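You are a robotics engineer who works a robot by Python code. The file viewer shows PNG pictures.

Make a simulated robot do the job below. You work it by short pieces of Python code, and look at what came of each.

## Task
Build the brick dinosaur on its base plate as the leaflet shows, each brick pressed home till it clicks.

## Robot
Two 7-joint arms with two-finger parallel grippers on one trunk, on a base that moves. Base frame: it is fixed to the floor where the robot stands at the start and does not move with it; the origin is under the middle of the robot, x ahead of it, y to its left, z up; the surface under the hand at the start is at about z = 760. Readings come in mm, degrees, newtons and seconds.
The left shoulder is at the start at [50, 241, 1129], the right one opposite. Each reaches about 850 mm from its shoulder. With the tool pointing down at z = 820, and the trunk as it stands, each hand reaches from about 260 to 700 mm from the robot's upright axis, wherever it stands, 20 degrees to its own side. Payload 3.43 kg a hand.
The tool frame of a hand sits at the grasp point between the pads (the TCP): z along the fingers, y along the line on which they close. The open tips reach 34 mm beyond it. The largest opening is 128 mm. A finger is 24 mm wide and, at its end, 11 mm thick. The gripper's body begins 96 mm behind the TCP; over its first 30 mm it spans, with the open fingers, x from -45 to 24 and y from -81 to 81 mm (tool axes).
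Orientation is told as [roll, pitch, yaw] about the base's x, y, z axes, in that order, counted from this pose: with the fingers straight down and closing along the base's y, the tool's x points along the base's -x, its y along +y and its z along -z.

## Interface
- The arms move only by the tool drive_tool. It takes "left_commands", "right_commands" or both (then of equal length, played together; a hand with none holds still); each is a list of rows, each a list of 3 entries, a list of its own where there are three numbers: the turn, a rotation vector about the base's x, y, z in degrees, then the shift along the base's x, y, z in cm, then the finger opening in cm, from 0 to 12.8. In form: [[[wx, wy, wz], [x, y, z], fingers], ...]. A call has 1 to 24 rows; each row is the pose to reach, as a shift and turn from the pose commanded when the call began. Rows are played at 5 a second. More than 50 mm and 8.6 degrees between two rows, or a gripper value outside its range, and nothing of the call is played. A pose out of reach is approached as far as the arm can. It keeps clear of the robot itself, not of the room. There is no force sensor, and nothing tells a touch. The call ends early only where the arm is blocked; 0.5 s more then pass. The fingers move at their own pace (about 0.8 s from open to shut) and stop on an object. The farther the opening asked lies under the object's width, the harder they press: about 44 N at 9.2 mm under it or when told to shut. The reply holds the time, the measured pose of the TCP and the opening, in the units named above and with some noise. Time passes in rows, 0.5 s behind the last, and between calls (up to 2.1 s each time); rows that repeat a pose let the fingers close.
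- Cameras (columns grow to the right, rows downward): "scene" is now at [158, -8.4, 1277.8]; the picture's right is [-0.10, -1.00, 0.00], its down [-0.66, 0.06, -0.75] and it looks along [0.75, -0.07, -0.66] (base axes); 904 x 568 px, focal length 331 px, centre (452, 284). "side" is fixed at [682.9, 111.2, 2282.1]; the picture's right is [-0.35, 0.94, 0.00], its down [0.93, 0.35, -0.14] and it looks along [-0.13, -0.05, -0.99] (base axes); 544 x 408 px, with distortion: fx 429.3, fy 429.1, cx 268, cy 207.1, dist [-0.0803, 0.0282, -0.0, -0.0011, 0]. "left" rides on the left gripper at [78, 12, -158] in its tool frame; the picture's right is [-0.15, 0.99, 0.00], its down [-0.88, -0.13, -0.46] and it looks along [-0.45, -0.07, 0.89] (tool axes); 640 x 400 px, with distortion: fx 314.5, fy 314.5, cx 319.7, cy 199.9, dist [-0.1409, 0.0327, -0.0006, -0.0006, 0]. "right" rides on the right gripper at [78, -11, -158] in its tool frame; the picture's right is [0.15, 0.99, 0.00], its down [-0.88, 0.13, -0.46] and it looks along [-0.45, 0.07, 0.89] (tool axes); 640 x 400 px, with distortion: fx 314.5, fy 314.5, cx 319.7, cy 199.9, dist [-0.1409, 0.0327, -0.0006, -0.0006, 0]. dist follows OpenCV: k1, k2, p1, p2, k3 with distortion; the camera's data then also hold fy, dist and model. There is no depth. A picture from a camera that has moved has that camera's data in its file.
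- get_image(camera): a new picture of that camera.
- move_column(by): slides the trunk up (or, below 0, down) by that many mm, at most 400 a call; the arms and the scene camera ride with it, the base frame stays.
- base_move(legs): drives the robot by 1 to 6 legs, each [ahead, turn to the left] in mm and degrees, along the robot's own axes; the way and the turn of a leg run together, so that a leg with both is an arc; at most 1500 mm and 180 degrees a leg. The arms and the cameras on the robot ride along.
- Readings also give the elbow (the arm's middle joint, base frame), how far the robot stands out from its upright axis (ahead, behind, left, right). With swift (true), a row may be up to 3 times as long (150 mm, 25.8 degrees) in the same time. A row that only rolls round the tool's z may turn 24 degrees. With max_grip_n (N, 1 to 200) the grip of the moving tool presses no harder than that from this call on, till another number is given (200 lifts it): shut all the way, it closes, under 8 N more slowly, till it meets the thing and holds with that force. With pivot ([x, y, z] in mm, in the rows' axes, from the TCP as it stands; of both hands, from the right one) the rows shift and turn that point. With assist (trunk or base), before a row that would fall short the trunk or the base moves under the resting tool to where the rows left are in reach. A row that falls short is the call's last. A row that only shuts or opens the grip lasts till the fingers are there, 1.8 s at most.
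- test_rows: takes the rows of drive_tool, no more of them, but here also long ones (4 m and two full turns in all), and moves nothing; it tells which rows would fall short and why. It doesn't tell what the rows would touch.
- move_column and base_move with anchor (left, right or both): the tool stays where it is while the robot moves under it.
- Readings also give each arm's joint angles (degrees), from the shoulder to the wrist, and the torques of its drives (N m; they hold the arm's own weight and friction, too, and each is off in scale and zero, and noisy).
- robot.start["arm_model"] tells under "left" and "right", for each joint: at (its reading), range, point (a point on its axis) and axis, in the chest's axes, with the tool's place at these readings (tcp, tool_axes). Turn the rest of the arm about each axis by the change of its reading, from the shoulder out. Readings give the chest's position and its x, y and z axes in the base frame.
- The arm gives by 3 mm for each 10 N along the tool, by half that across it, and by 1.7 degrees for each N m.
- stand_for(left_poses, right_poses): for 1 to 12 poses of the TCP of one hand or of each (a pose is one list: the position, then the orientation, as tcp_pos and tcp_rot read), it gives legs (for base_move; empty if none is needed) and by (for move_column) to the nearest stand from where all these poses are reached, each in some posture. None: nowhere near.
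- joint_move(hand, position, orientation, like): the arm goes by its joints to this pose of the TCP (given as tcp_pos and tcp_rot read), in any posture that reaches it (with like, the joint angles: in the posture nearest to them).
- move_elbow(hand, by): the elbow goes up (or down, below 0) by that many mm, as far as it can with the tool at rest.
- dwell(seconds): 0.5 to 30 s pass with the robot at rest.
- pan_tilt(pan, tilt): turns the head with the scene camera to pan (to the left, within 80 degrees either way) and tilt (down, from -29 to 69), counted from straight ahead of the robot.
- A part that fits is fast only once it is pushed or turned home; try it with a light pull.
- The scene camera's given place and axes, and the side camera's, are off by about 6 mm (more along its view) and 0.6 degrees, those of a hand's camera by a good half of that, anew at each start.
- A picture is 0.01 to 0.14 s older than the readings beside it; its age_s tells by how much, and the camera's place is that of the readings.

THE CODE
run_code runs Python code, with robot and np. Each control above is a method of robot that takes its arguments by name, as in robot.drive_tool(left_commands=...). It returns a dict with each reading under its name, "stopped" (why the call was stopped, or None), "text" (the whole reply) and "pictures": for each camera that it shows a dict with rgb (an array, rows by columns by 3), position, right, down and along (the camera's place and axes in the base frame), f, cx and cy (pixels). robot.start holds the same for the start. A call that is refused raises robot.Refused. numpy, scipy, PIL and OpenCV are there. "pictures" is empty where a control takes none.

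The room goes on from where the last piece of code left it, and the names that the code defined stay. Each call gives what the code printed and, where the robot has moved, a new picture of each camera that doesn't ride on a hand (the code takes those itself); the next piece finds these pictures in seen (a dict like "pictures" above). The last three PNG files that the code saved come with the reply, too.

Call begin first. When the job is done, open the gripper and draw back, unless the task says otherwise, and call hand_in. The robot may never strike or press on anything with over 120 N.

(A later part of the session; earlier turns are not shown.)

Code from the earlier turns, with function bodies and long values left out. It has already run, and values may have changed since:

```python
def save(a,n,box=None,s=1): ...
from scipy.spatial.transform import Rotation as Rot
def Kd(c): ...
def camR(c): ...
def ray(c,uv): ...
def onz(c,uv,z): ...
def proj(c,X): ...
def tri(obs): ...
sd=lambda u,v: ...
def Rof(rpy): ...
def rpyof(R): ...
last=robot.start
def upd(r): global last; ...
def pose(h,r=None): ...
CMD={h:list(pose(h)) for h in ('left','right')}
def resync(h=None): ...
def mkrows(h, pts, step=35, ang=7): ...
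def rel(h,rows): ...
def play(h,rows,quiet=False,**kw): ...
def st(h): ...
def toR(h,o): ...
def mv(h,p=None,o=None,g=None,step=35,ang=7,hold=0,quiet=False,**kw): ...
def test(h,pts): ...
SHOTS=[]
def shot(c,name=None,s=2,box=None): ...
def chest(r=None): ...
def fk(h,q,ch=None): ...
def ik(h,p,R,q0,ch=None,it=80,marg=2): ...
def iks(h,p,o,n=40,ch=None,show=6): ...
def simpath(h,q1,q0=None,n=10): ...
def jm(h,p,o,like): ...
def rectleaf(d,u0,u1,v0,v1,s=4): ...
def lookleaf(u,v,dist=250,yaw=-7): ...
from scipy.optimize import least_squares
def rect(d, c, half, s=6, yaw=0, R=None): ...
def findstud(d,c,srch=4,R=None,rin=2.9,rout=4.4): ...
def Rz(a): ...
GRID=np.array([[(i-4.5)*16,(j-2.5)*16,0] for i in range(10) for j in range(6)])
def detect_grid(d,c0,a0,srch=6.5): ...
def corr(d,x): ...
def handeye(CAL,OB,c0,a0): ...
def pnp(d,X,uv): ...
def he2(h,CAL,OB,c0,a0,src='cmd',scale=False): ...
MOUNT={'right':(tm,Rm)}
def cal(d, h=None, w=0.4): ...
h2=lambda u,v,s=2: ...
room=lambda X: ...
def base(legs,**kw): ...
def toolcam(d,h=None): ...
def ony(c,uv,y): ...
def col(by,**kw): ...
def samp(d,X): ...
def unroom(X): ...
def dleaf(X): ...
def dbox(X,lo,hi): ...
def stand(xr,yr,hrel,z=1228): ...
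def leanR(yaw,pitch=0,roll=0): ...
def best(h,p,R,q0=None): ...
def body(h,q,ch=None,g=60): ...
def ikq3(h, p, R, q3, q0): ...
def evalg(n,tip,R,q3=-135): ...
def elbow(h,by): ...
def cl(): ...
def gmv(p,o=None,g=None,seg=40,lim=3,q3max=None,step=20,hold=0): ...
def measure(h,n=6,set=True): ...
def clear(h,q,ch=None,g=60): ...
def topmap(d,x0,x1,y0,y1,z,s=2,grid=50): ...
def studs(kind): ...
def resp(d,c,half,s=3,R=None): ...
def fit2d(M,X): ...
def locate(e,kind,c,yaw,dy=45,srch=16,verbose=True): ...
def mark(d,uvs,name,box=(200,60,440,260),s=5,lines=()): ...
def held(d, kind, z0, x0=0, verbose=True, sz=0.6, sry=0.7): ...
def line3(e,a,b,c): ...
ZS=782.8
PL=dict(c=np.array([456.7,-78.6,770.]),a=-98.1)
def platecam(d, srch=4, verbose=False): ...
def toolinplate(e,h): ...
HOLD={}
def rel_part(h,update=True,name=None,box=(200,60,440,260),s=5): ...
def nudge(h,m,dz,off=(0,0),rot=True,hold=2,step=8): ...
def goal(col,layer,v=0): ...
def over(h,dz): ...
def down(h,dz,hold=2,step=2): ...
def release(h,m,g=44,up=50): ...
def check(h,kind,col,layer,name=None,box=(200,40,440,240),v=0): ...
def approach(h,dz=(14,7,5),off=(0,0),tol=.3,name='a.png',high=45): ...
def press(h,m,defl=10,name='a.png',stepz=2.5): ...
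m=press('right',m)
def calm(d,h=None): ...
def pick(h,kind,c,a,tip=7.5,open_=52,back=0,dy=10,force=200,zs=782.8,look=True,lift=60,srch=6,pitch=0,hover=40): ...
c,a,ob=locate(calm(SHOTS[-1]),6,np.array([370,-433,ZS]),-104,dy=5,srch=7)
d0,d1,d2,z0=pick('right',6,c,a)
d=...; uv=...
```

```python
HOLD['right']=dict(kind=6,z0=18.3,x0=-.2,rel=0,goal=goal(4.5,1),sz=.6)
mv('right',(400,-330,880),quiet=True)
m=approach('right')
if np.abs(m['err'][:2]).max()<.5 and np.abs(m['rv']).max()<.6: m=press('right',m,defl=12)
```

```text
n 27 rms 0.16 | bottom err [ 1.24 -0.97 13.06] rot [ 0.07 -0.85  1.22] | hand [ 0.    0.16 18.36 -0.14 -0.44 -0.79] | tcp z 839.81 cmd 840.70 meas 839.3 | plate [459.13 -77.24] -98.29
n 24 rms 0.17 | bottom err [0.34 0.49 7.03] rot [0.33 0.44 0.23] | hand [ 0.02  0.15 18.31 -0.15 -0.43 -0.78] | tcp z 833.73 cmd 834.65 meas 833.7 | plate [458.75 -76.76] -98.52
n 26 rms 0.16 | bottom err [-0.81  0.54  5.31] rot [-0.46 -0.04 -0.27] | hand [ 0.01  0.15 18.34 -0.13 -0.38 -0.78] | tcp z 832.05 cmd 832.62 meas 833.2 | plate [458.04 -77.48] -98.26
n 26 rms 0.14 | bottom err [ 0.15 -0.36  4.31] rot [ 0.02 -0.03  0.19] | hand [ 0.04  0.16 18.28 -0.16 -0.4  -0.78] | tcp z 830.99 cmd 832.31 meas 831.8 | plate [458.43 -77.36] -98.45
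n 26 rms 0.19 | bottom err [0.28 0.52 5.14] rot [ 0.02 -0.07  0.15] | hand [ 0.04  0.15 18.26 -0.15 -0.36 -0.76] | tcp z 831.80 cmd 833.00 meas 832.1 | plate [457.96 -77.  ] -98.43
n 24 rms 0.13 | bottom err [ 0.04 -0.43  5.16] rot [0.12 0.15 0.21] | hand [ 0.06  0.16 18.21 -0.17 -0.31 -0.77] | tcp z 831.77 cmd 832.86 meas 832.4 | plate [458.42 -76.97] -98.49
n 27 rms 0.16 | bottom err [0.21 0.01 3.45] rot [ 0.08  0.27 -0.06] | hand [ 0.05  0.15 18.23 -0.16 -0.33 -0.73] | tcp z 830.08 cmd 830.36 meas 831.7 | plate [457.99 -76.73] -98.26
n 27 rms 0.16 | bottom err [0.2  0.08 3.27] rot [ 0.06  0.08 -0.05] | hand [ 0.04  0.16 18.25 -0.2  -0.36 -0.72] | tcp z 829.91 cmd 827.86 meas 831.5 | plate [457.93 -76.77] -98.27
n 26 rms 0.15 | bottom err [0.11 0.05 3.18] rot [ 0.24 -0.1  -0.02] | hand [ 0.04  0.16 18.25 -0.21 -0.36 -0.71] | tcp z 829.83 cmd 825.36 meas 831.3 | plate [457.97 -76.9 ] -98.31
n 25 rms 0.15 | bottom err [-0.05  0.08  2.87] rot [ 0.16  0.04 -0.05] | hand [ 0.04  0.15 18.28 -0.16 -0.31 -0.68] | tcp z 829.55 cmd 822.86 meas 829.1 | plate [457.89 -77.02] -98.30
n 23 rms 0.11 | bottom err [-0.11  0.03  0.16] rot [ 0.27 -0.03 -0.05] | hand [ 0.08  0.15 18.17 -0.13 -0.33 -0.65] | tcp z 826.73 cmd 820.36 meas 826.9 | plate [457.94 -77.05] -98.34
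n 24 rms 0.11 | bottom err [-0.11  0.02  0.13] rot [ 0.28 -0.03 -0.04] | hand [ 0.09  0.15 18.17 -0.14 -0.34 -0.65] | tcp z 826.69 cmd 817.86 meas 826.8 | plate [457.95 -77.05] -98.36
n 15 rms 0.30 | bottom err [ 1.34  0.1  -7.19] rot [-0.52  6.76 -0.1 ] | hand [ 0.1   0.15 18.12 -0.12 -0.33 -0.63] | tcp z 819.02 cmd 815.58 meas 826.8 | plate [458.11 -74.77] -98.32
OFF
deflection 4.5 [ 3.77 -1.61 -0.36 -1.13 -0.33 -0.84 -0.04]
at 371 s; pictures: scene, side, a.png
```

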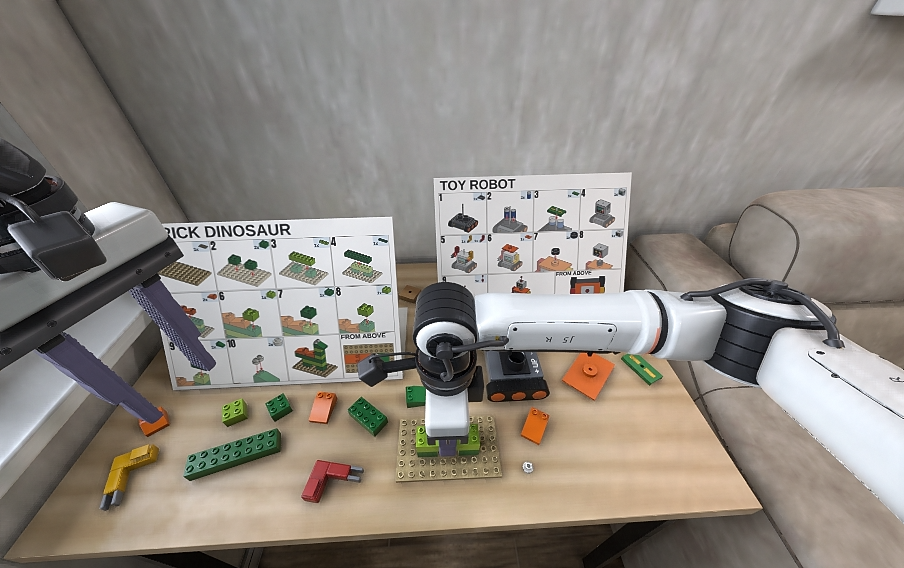

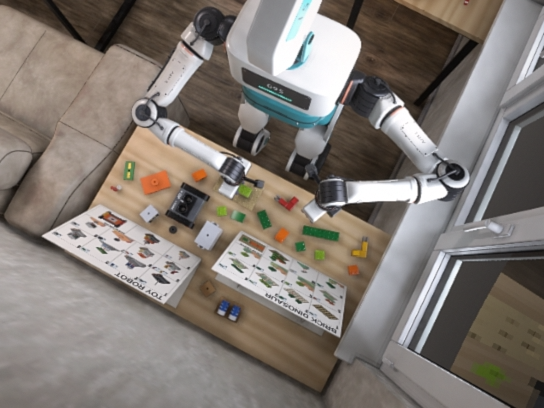

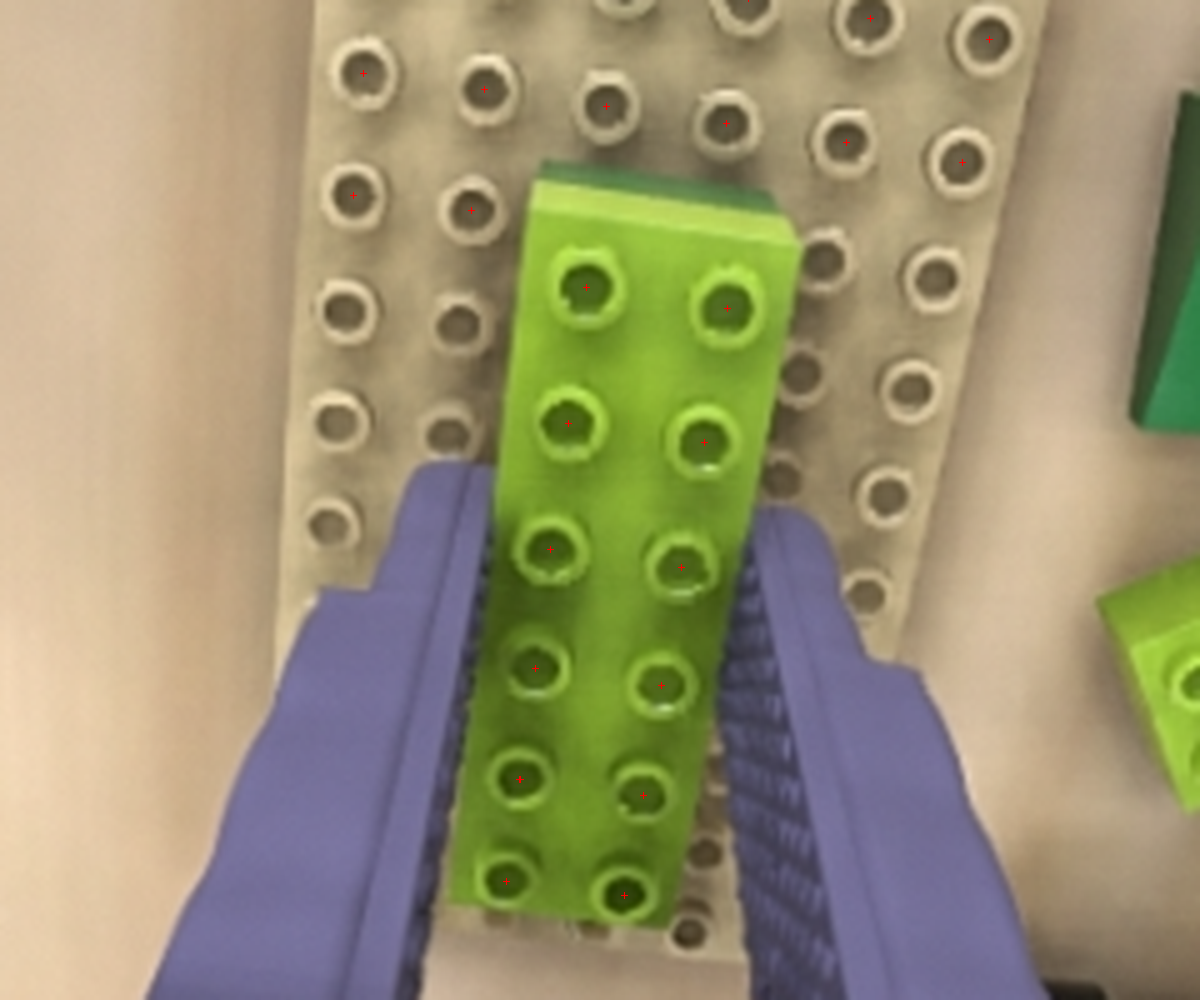

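```python
def platecam(d,srch=4,verbose=False):
    e=calm(d);Rp=Rz(PL['a']);e['position']=Rp.T@(e['position']-PL['c']);e['right'],e['down'],e['along']=(Rp.T@camR(e)).T
    R_in=camR(e);z_in=e['position'][2]
    for it,sr in enumerate((srch,1.5)):
        ob=[]
        for k,x in enumerate(GRID):
            uv=proj(e,x)[0]
            if not(8<uv[0]<632 and 8<uv[1]<275): continue
            p,uv,n=findstud(e,x,sr)
            if n>.68: ob.append((k,uv,p-x))
        D=np.array([o[2] for o in ob]);cnt=(np.linalg.norm(D[:,None]-D[None],axis=2)<.8).sum(1);off=D[cnt.argmax()]
        ob=[o for o in ob if np.linalg.norm(o[2]-off)<(1.5 if it==0 else .6)]
        for j in range(4):
            X=GRID[[o[0] for o in ob]];uv=np.array([o[1] for o in ob])
            def res(x):
                f=corr(e,x);rv=Rot.from_matrix(camR(f)@R_in.T).as_rotvec(degrees=True)
                return np.r_[(proj(f,X)-uv).ravel()/.1,rv[:2]/.2,(f['position'][2]-z_in)/1.2]
            s=least_squares(res,np.zeros(6),loss='soft_l1',f_scale=2.)
            r=np.linalg.norm(s.fun[:-3].reshape(-1,2),axis=1)*.1
            keep=r<max(.25,3*np.median(r))
            if keep.all(): break
            ob=[o for o,k in zip(ob,keep) if k]
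        e=corr(e,s.x)
    e['n']=len(ob);e['rms']=np.sqrt(np.mean(r**2));e['uv']=[o[1] for o in ob]
    return e
m=rel_part('right',update=False)
release('right',m);check('right',6,4.5,1,'a.png')
mv('right',(420,-330,930),(0,0,-70))
gmv((505,245,870),leanR(100),g=56,seg=100,step=35,hold=2)
d=shot('left','b.png')
```

```text
n 24 rms 0.14 | bottom err [-0.11  0.06  0.11] rot [ 0.17  0.02 -0.02] | hand [ 0.1   0.15 18.12 -0.12 -0.34 -0.63] | tcp z 826.62 cmd 815.58 meas 826.8 | plate [457.9  -77.02] -98.39
check n 32 studs 12 offset [-0.05 -0.01 -0.  ] yaw -0.03 view slope [-0.34 -0.05]
right t 377.8 [ 419.3 -328.8  929.6] [  0.2   0.3 -69.8] err [-0.7  1.2 -0.4] grip 44.2 q [ 75.7  68.  -74.8 125.6 -93.1  94.3 -58.5]
left t 381.2 [506.9 245.1 870.2] [  0.1  -0.1 100.3] err [1.9 0.1 0.2] grip 56.2 q [  96.7   64.1 -111.   115.5  -93.8   75.5  -23.5]
{'leaf': (104, 'finger'), 'wall': (406, 'body'), 'sill': (177, 'body'), 'win': (34, 'elbow'), 'batt': (315, 'body'), 'handle': (23, 'elbow')}
at 381 s; pictures: scene, side, a.png, b.png
```

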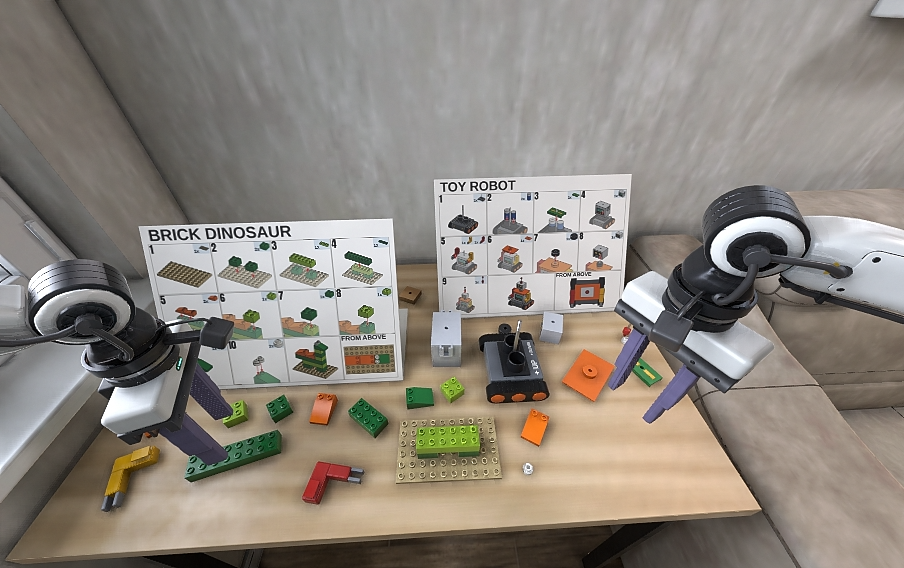

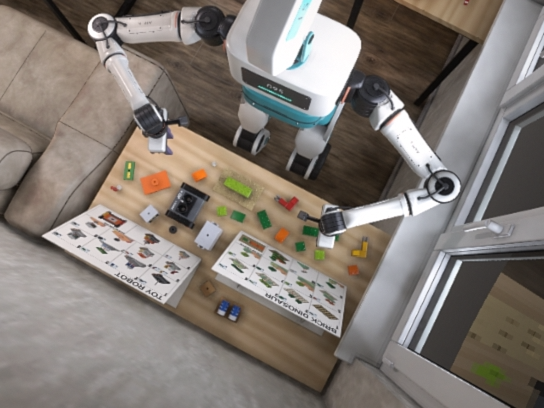

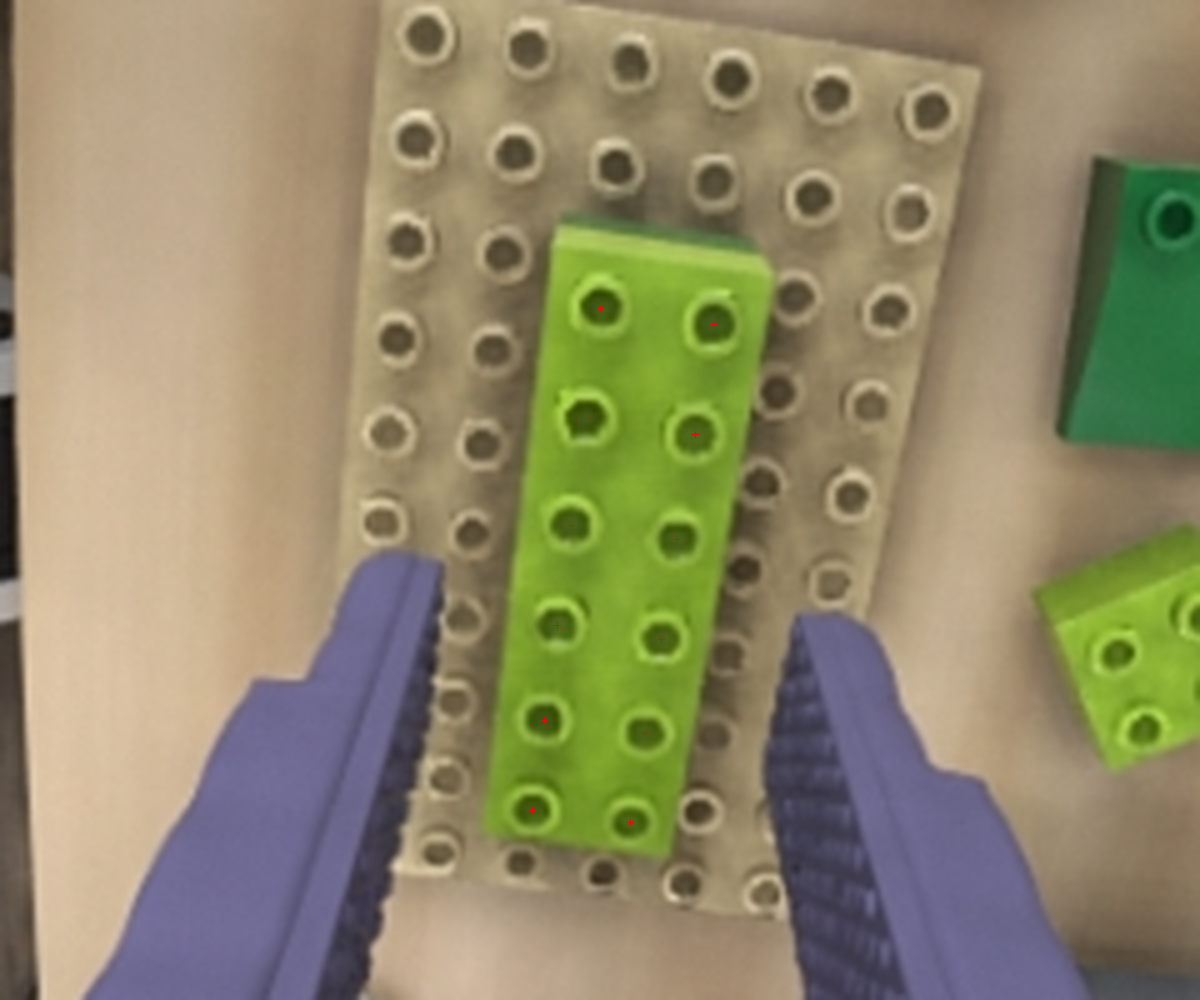

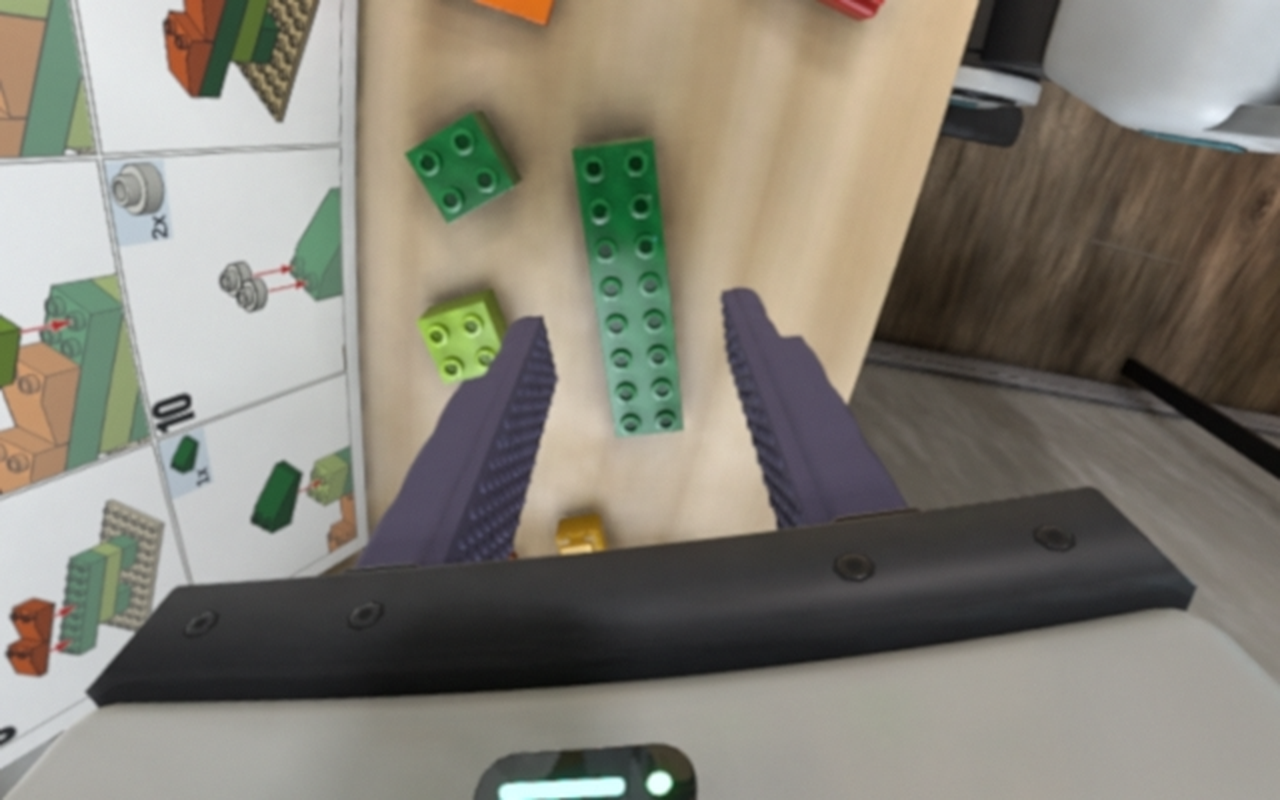

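```python
def locate(e,kind,c,yaw,dy=45,srch=16,verbose=True):
    M=studs(kind);s=3;half=np.ceil(np.abs(M).max()*1.2+srch+14);m,X=resp(e,c,half,s);best=(-9,)
    n=m.shape[0];w=int(srch*s);cc=n//2
    for a in np.arange(yaw-dy,yaw+dy+.1,1.5 if len(M)<8 else .75):
        o=np.round((M@Rz(a).T)[:,:2]*s).astype(int)
        t=sum(m[cc+j-w:cc+j+w+1,cc+i-w:cc+i+w+1] for i,j in o)/len(o)
        j,i=np.unravel_index(t.argmax(),t.shape)
        if t[j,i]>best[0]: best=(t[j,i],X[cc-w+j,cc-w+i],a)
    F=[findstud(e,x,2) for x in best[1]+M@Rz(best[2]).T];ok=[i for i,f in enumerate(F) if f[2]>.45 and f[1][1]<268]
    if kind=='eye': c,a,sc,er=F[0][0],yaw,1,0
    else:
        while 1:
            Xs=np.array([F[i][0] for i in ok]);c,a,sc,er=fit2d(M[ok],Xs)
            mc=M[ok].mean(0);r=np.linalg.norm(((M[ok]-mc)*sc+mc)@Rz(a).T+c-Xs,axis=1)
            if len(ok)<=4 or r.max()<.5: break
            ok.pop(r.argmax())
    if verbose: print('locate',kind,'score %.2f'%best[0],len(ok),c,'yaw %.2f scale %.3f err %.2f'%(a,sc,er))
    return c,a,[(i,F[i][1]) for i in ok]
e=calm(d);g=onz(e,[h2(615,165),h2(648,420)],ZS);print(g)
c,a,ob=locate(e,8,g.mean(0),100,dy=8,srch=6)
r=test('left',[((470,-80,930),leanR(82)),((457,-78,830),leanR(82))])
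d0,d1,d2,z0=pick('left',8,c,a,back=16,dy=3);print(z0)
for d in (d0,d1,d2): x,uv=held(d,8,z0,-16,sz=10)
mark(d2,uv,'b.png',(200,60,440,300))
```

```text
[[516.44 196.76 782.8 ]
 [499.9  305.91 782.8 ]]
locate 8 score 0.49 11 [508.25 252.97 782.8 ] yaw 98.63 scale 1.010 err 0.56
every row is in reach
locate 8 score 0.50 13 [507.24 253.62 782.8 ] yaw 98.55 scale 1.012 err 0.79
at [-0.32 -1.39 -0.6 ] [0.95 1.65 0.8 ] [0.43 2.66 0.4 ] [0.87 0.46 0.1 ]
left t 385.8 [509.2 236.5 800.7] [-0.2 -0.1 98.6] err [ 0.3 -0.1 -0.6] grip 30.2 q [  88.6   59.3 -114.8  110.4 -100.6   66.   -22.8]
18.299999999999955
held 12 [-14.26   0.51  16.78   0.18   0.41   0.13] rms px 0.17 planar [-14.98   0.42  18.3 ] 0.09
held 12 [-14.1    0.19  16.35   0.13   0.53   0.13] rms px 0.16 planar [-15.01   0.06  18.3 ] 0.09
held 12 [-14.11   0.18  16.46   0.06   0.55   0.12] rms px 0.14 planar [-14.97   0.07  18.3 ] 0.08
at 387 s; pictures: scene, side, b.png
```

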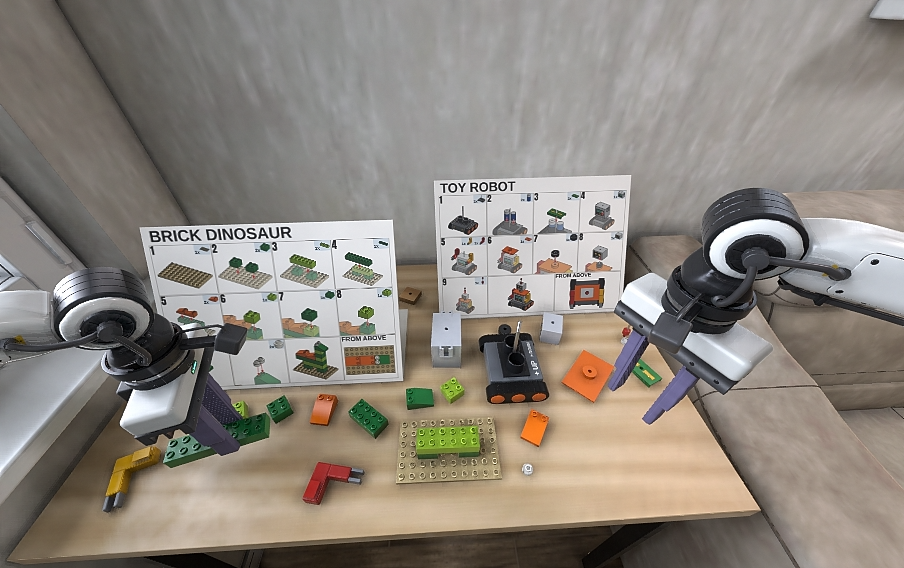

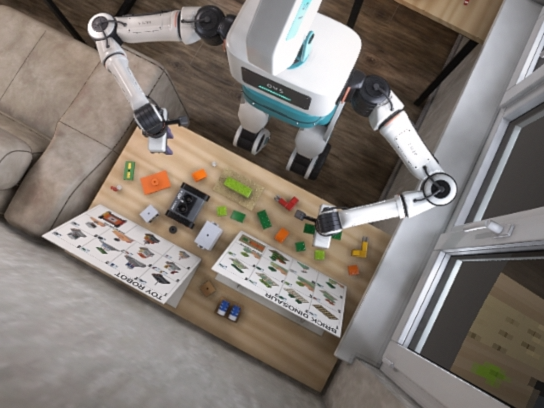

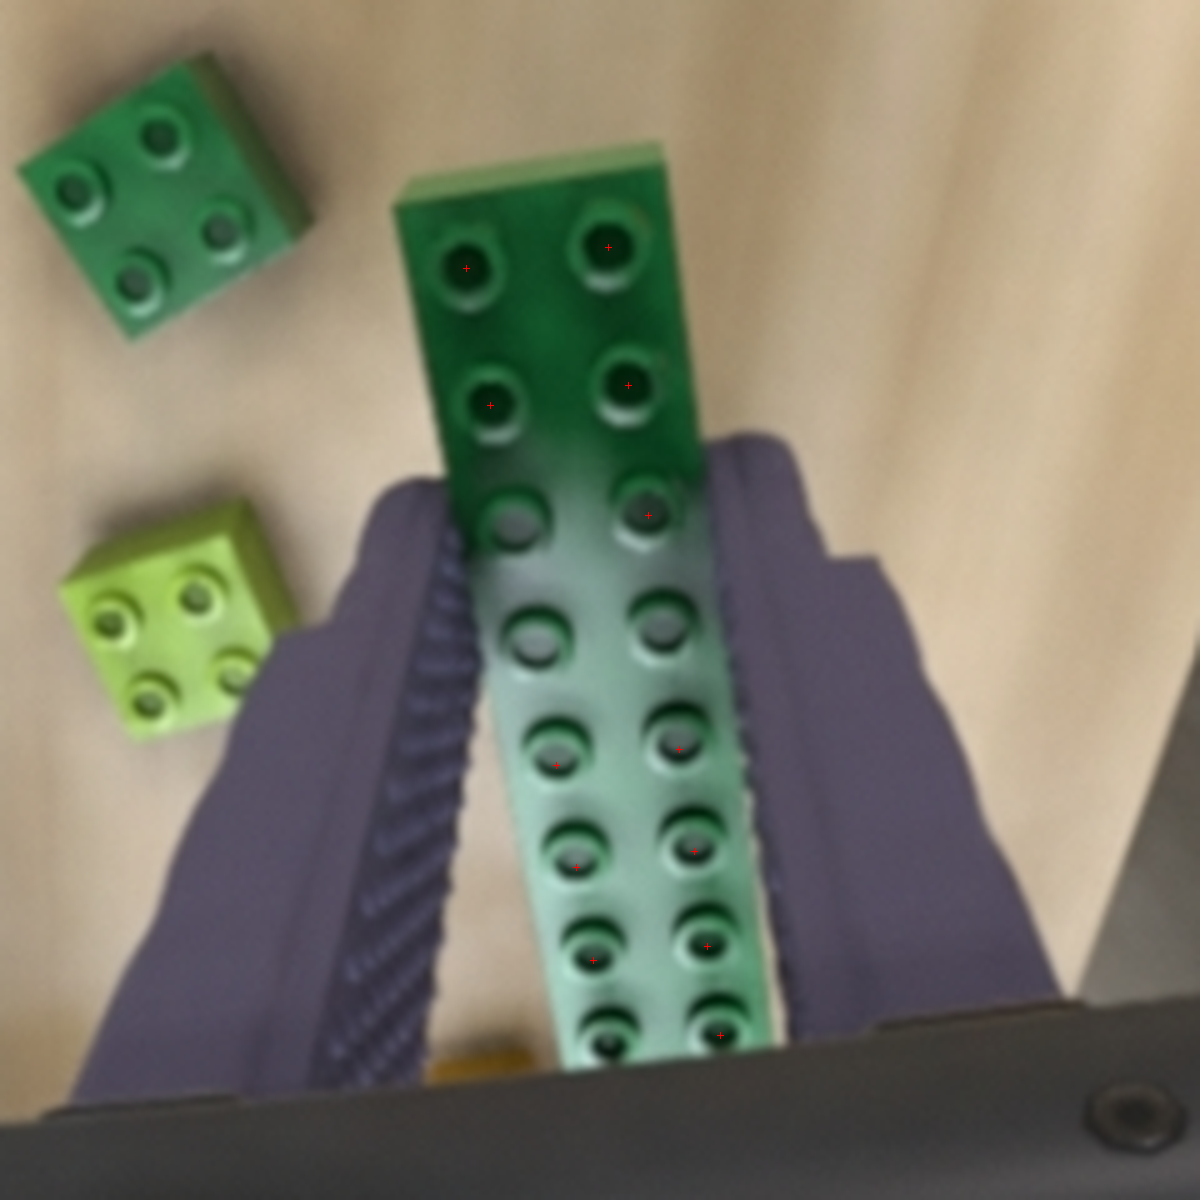

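```python
def held(d,kind,z0,x0=0,verbose=True,sz=.6,sry=.25):
    tc=toolcam(d);c,a,ob=locate(tc,kind,np.array([x0,0,z0]),0,dy=3,srch=5,verbose=False)
    Ms=studs(kind);F=[findstud(tc,x,1.5) for x in c+Ms@Rz(a).T];nb=sorted([f[2] for f in F])[-min(4,len(F))]
    ok=[i for i,f in enumerate(F) if f[1] is not None and f[2]>.4 and f[1][1]<268]
    w=np.array([1. if F[i][2]>=min(.72,nb) else .15 for i in ok])
    M=Ms[ok];uv=np.array([F[i][1] for i in ok])
    def res(x): return np.r_[((proj(tc,M@Rot.from_rotvec(x[3:],degrees=True).as_matrix().T+x[:3])-uv)*w[:,None]).ravel()/.18,(x[2]-z0)/sz,x[3]/.3,x[4]/sry,x[5]/.7]
    s=least_squares(res,np.r_[c,0,0,a])
    if verbose: print('held',len(ok),int((w==1).sum()),s.x,'rms px %.2f'%(np.sqrt(np.mean(s.fun[:-4]**2))*.18),'planar',c,round(a,2))
    return s.x,uv[w==1]
held(d2,8,18,-15,sz=.5)
HOLD['left']=dict(kind=8,z0=17.8,x0=-14.5,rel=180,goal=goal(3.5,2),sz=.5)
gmv((490,120,900),leanR(82),seg=100,step=35)
m=approach('left');held(m['d'],8,18,-15,sz=10)
```

```text
held 12 4 [-14.47   0.08  17.64   0.01  -0.02   0.1 ] rms px 0.05 planar [-14.82   0.09  18.  ] 0.08
left t 388.8 [488.6 118.6 897.7] [ 0.3 -0.2 81.9] err [-1.4 -1.4 -2.3] grip 30.2 q [  96.3   44.3 -106.1  117.1  -91.2   77.8  -20.9]
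{'leaf': (139, 'finger'), 'wall': (408, 'body'), 'sill': (246, 'elbow'), 'win': (99, 'elbow'), 'batt': (310, 'body'), 'handle': (49, 'elbow')}
n 20 rms 0.10 | bottom err [-0.66  2.36 11.76] rot [ 0.05 -0.2   0.06] | hand [-14.6    0.21  17.58  -0.01   0.04   0.09] | tcp z 856.98 cmd 859.40 meas 857.3 | plate [455.74 -77.16] -98.64
n 18 rms 0.12 | bottom err [0.35 0.14 7.84] rot [ 0.07 -0.16  0.03] | hand [-14.6    0.17  17.61  -0.01   0.02   0.11] | tcp z 853.09 cmd 854.59 meas 854.7 | plate [455.69 -76.81] -98.68
n 16 rms 0.11 | bottom err [0.51 0.02 5.09] rot [ 0.09  0.43 -0.  ] | hand [-14.61   0.16  17.64  -0.02   0.02   0.12] | tcp z 850.22 cmd 851.71 meas 850.8 | plate [455.78 -76.25] -98.69
n 16 rms 0.10 | bottom err [-0.58 -1.    4.92] rot [ 0.15  0.44 -0.01] | hand [-14.59   0.17  17.6   -0.01   0.03   0.11] | tcp z 850.00 cmd 851.62 meas 851.4 | plate [456.67 -76.99] -98.68
n 18 rms 0.10 | bottom err [-0.74  0.17  4.74] rot [0.02 0.32 0.05] | hand [-14.59   0.18  17.59  -0.01   0.03   0.1 ] | tcp z 849.85 cmd 851.69 meas 851.4 | plate [456.36 -77.71] -98.73
n 16 rms 0.10 | bottom err [0.54 0.05 5.03] rot [ 0.02  0.48 -0.02] | hand [-14.58   0.16  17.59  -0.02   0.03   0.12] | tcp z 850.08 cmd 851.95 meas 851.6 | plate [456.41 -77.16] -98.68
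held 13 4 [-14.52   0.17  17.32  -0.02   0.05   0.13] rms px 0.05 planar [-14.79   0.09  18.  ] 0.15
at 395 s; pictures: scene, side, a.png
```

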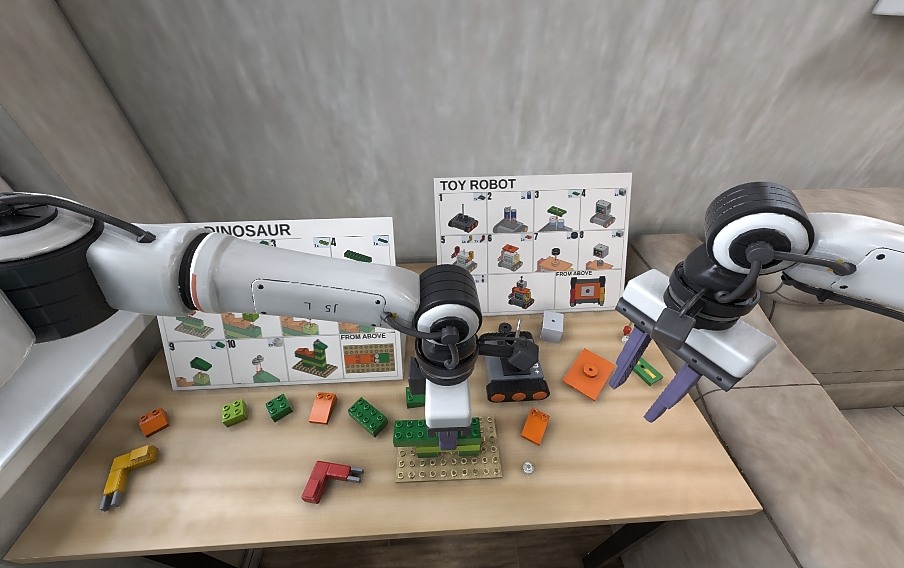

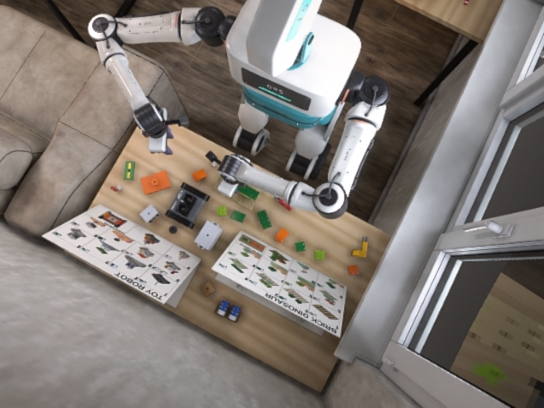

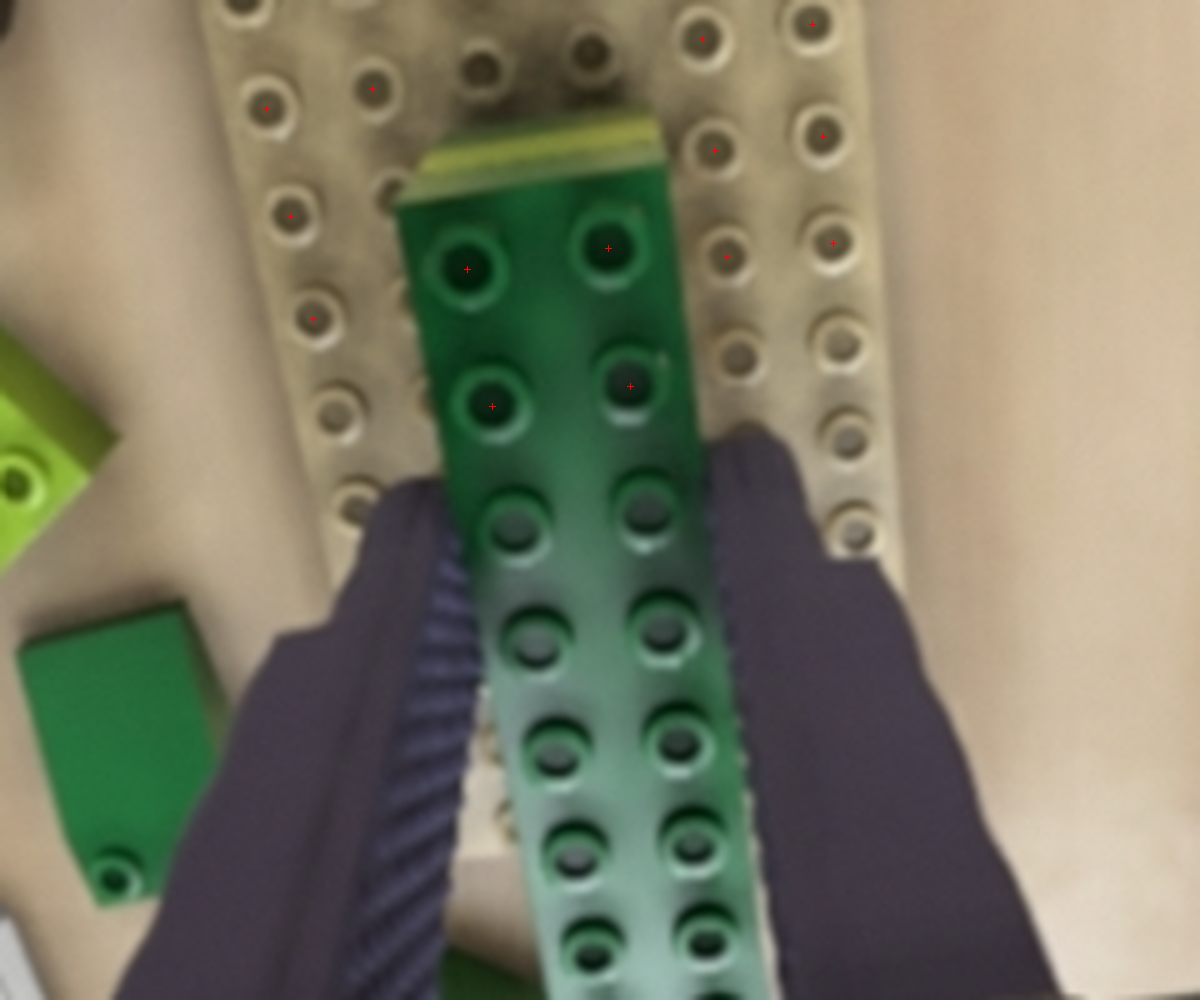

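```python
def half(h,m,dz,off=(0,0),gain=.5,rot=False):
    m2=dict(m);m2['err']=m['err'].copy();m2['err'][:2]=np.array(off)+(m['err'][:2]-off)*gain;m2['rv']=m['rv']*gain
    nudge(h,m2,dz,off,rot=rot)
half('left',m,4.4,rot=True);m=rel_part('left')
if np.abs(m['err'][:2]).max()<.65: m=press('left',m,defl=16)
```

```text
n 17 rms 0.12 | bottom err [0.24 0.12 4.32] rot [ 0.1  -0.37  0.02] | hand [-14.58   0.17  17.59  -0.01   0.04   0.12] | tcp z 849.59 cmd 851.38 meas 851.6 | plate [456.31 -77.25] -98.71
n 17 rms 0.12 | bottom err [-0.02  0.11  3.55] rot [ 0.19 -0.13 -0.05] | hand [-14.59   0.16  17.6   -0.02   0.03   0.14] | tcp z 848.78 cmd 848.88 meas 850.5 | plate [456.31 -77.48] -98.66
n 17 rms 0.10 | bottom err [0.06 0.19 3.59] rot [ 0.09  0.   -0.03] | hand [-14.59   0.19  17.58  -0.01   0.04   0.13] | tcp z 848.76 cmd 846.38 meas 850.3 | plate [456.21 -77.37] -98.67
n 17 rms 0.10 | bottom err [0.02 0.18 3.27] rot [ 0.17 -0.03 -0.05] | hand [-14.59   0.17  17.59  -0.02   0.03   0.14] | tcp z 848.46 cmd 843.88 meas 850.1 | plate [456.23 -77.41] -98.66
n 18 rms 0.12 | bottom err [0.01 0.2  3.12] rot [ 0.17 -0.02 -0.05] | hand [-14.59   0.16  17.61  -0.02   0.03   0.15] | tcp z 848.32 cmd 841.38 meas 850.0 | plate [456.22 -77.42] -98.66
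n 17 rms 0.10 | bottom err [0.   0.25 2.98] rot [ 0.11  0.01 -0.05] | hand [-14.61   0.15  17.64  -0.03   0.02   0.17] | tcp z 848.20 cmd 838.88 meas 848.3 | plate [456.17 -77.39] -98.68
n 18 rms 0.10 | bottom err [-0.01  0.22  2.82] rot [-0.02  0.04 -0.1 ] | hand [-14.61   0.14  17.65  -0.01   0.01   0.19] | tcp z 848.06 cmd 836.38 meas 848.2 | plate [456.21 -77.4 ] -98.65
n 18 rms 0.10 | bottom err [0.08 0.15 0.09] rot [ 0.    0.03 -0.08] | hand [-14.57   0.16  17.55  -0.01   0.02   0.19] | tcp z 845.23 cmd 833.88 meas 845.3 | plate [456.26 -77.37] -98.67
n 18 rms 0.10 | bottom err [0.08 0.11 0.07] rot [ 0.05  0.03 -0.07] | hand [-14.57   0.16  17.57  -0.01   0.01   0.18] | tcp z 845.24 cmd 831.38 meas 845.3 | plate [456.3  -77.37] -98.68
deflection 15.6 [ 2.83 -1.34 -1.58 -1.52 -0.33 -1.19  0.04]
at 403 s; pictures: scene, side, a.png
```

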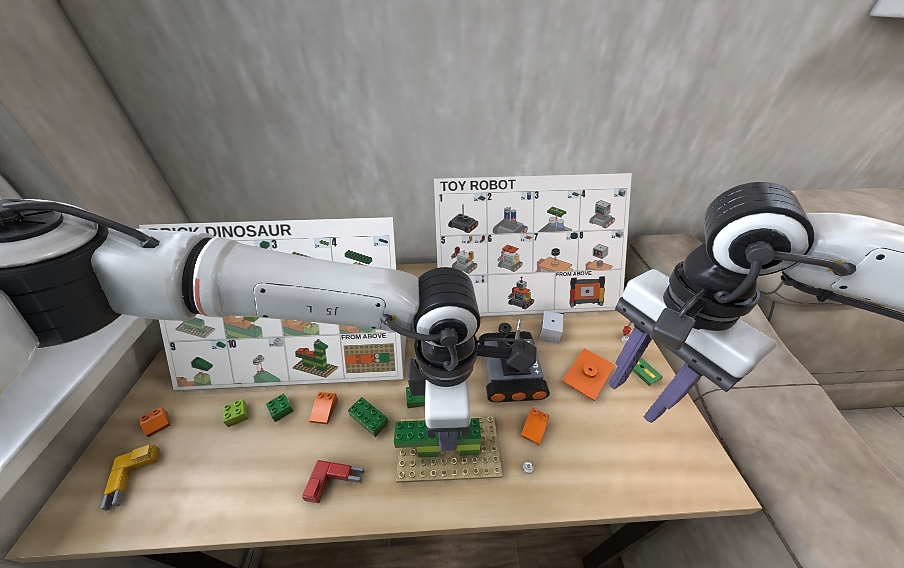

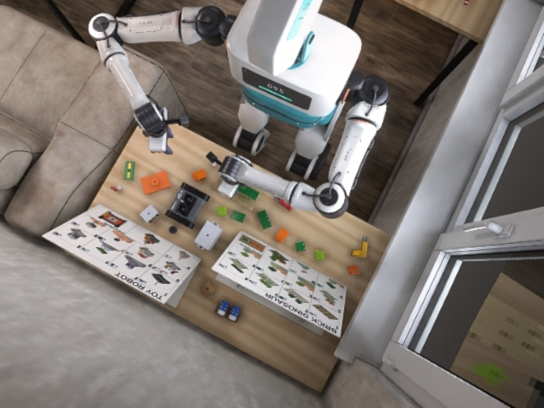

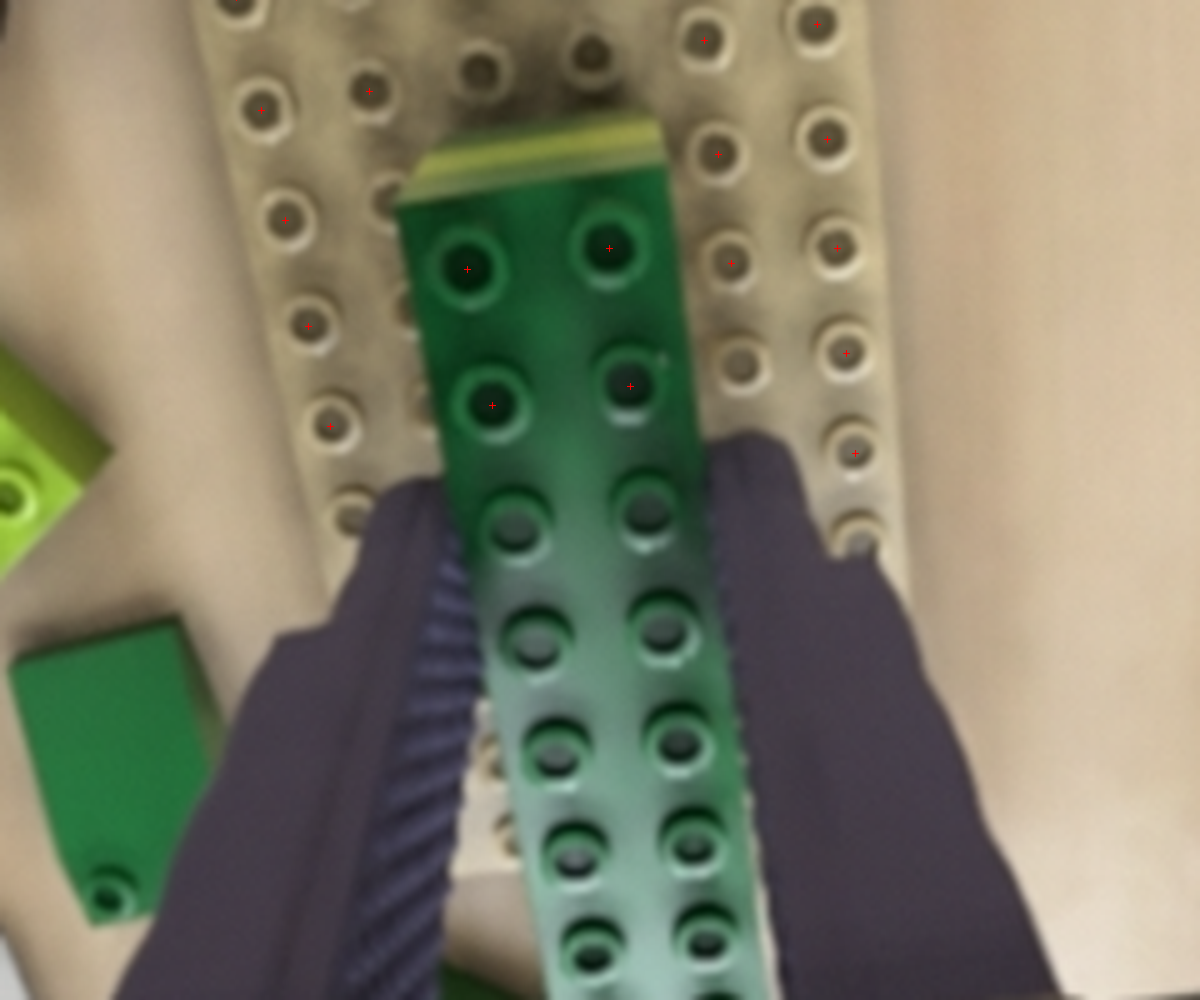

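```python
release('left',m);check('left',8,3.5,2,'b.png')
gmv((500,40,920),leanR(120),seg=100,step=35)
gmv((560,118,870),leanR(170),g=50,seg=60,step=35,hold=2)
d=shot('left','a.png');e=calm(d)
c,a,ob=locate(e,'slope',np.array([582,120,ZS]),170,dy=15,srch=8)
q=ik('left',np.r_[c[:2]-[10,0],798],leanR(a),last['left_joint angles']);print(q,clear('left',q,g=50))
```

```text
check n 15 studs 14 offset [-0.08  0.42  0.  ] yaw -0.05 view slope [ 0.4  -0.05]
left t 410.3 [501.1  39.1 920.6] [  0.    0.2 119.9] err [ 1.1 -0.9  0.6] grip 44.5 q [  99.2   29.8 -103.3  108.4  -85.1   79.    22.2]
{'leaf': (118, 'finger'), 'wall': (389, 'body'), 'sill': (277, 'elbow'), 'win': (163, 'elbow'), 'batt': (294, 'finger'), 'handle': (109, 'elbow')}
left t 415.0 [560.7 117.4 868.7] [  0.   -0.2 169.9] err [ 0.7 -0.6 -1.3] grip 50.6 q [  94.1   38.5 -107.8   99.7  -89.2   74.3   55.5]
{'leaf': (70, 'finger'), 'wall': (305, 'cam'), 'sill': (240, 'elbow'), 'win': (122, 'elbow'), 'batt': (252, 'cam'), 'handle': (73, 'elbow')}
locate slope score 0.80 2 [577.61 121.44 782.8 ] yaw 162.26 scale 0.996 err 0.03
[  86.66   35.89 -111.05   93.74  -94.51   67.25   46.55] {'leaf': (27, 'finger'), 'wall': (302, 'cam'), 'sill': (212, 'elbow'), 'win': (133, 'elbow'), 'batt': (203, 'cam'), 'handle': (97, 'elbow')}
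at 415 s; pictures: scene, side, b.png, a.png
```

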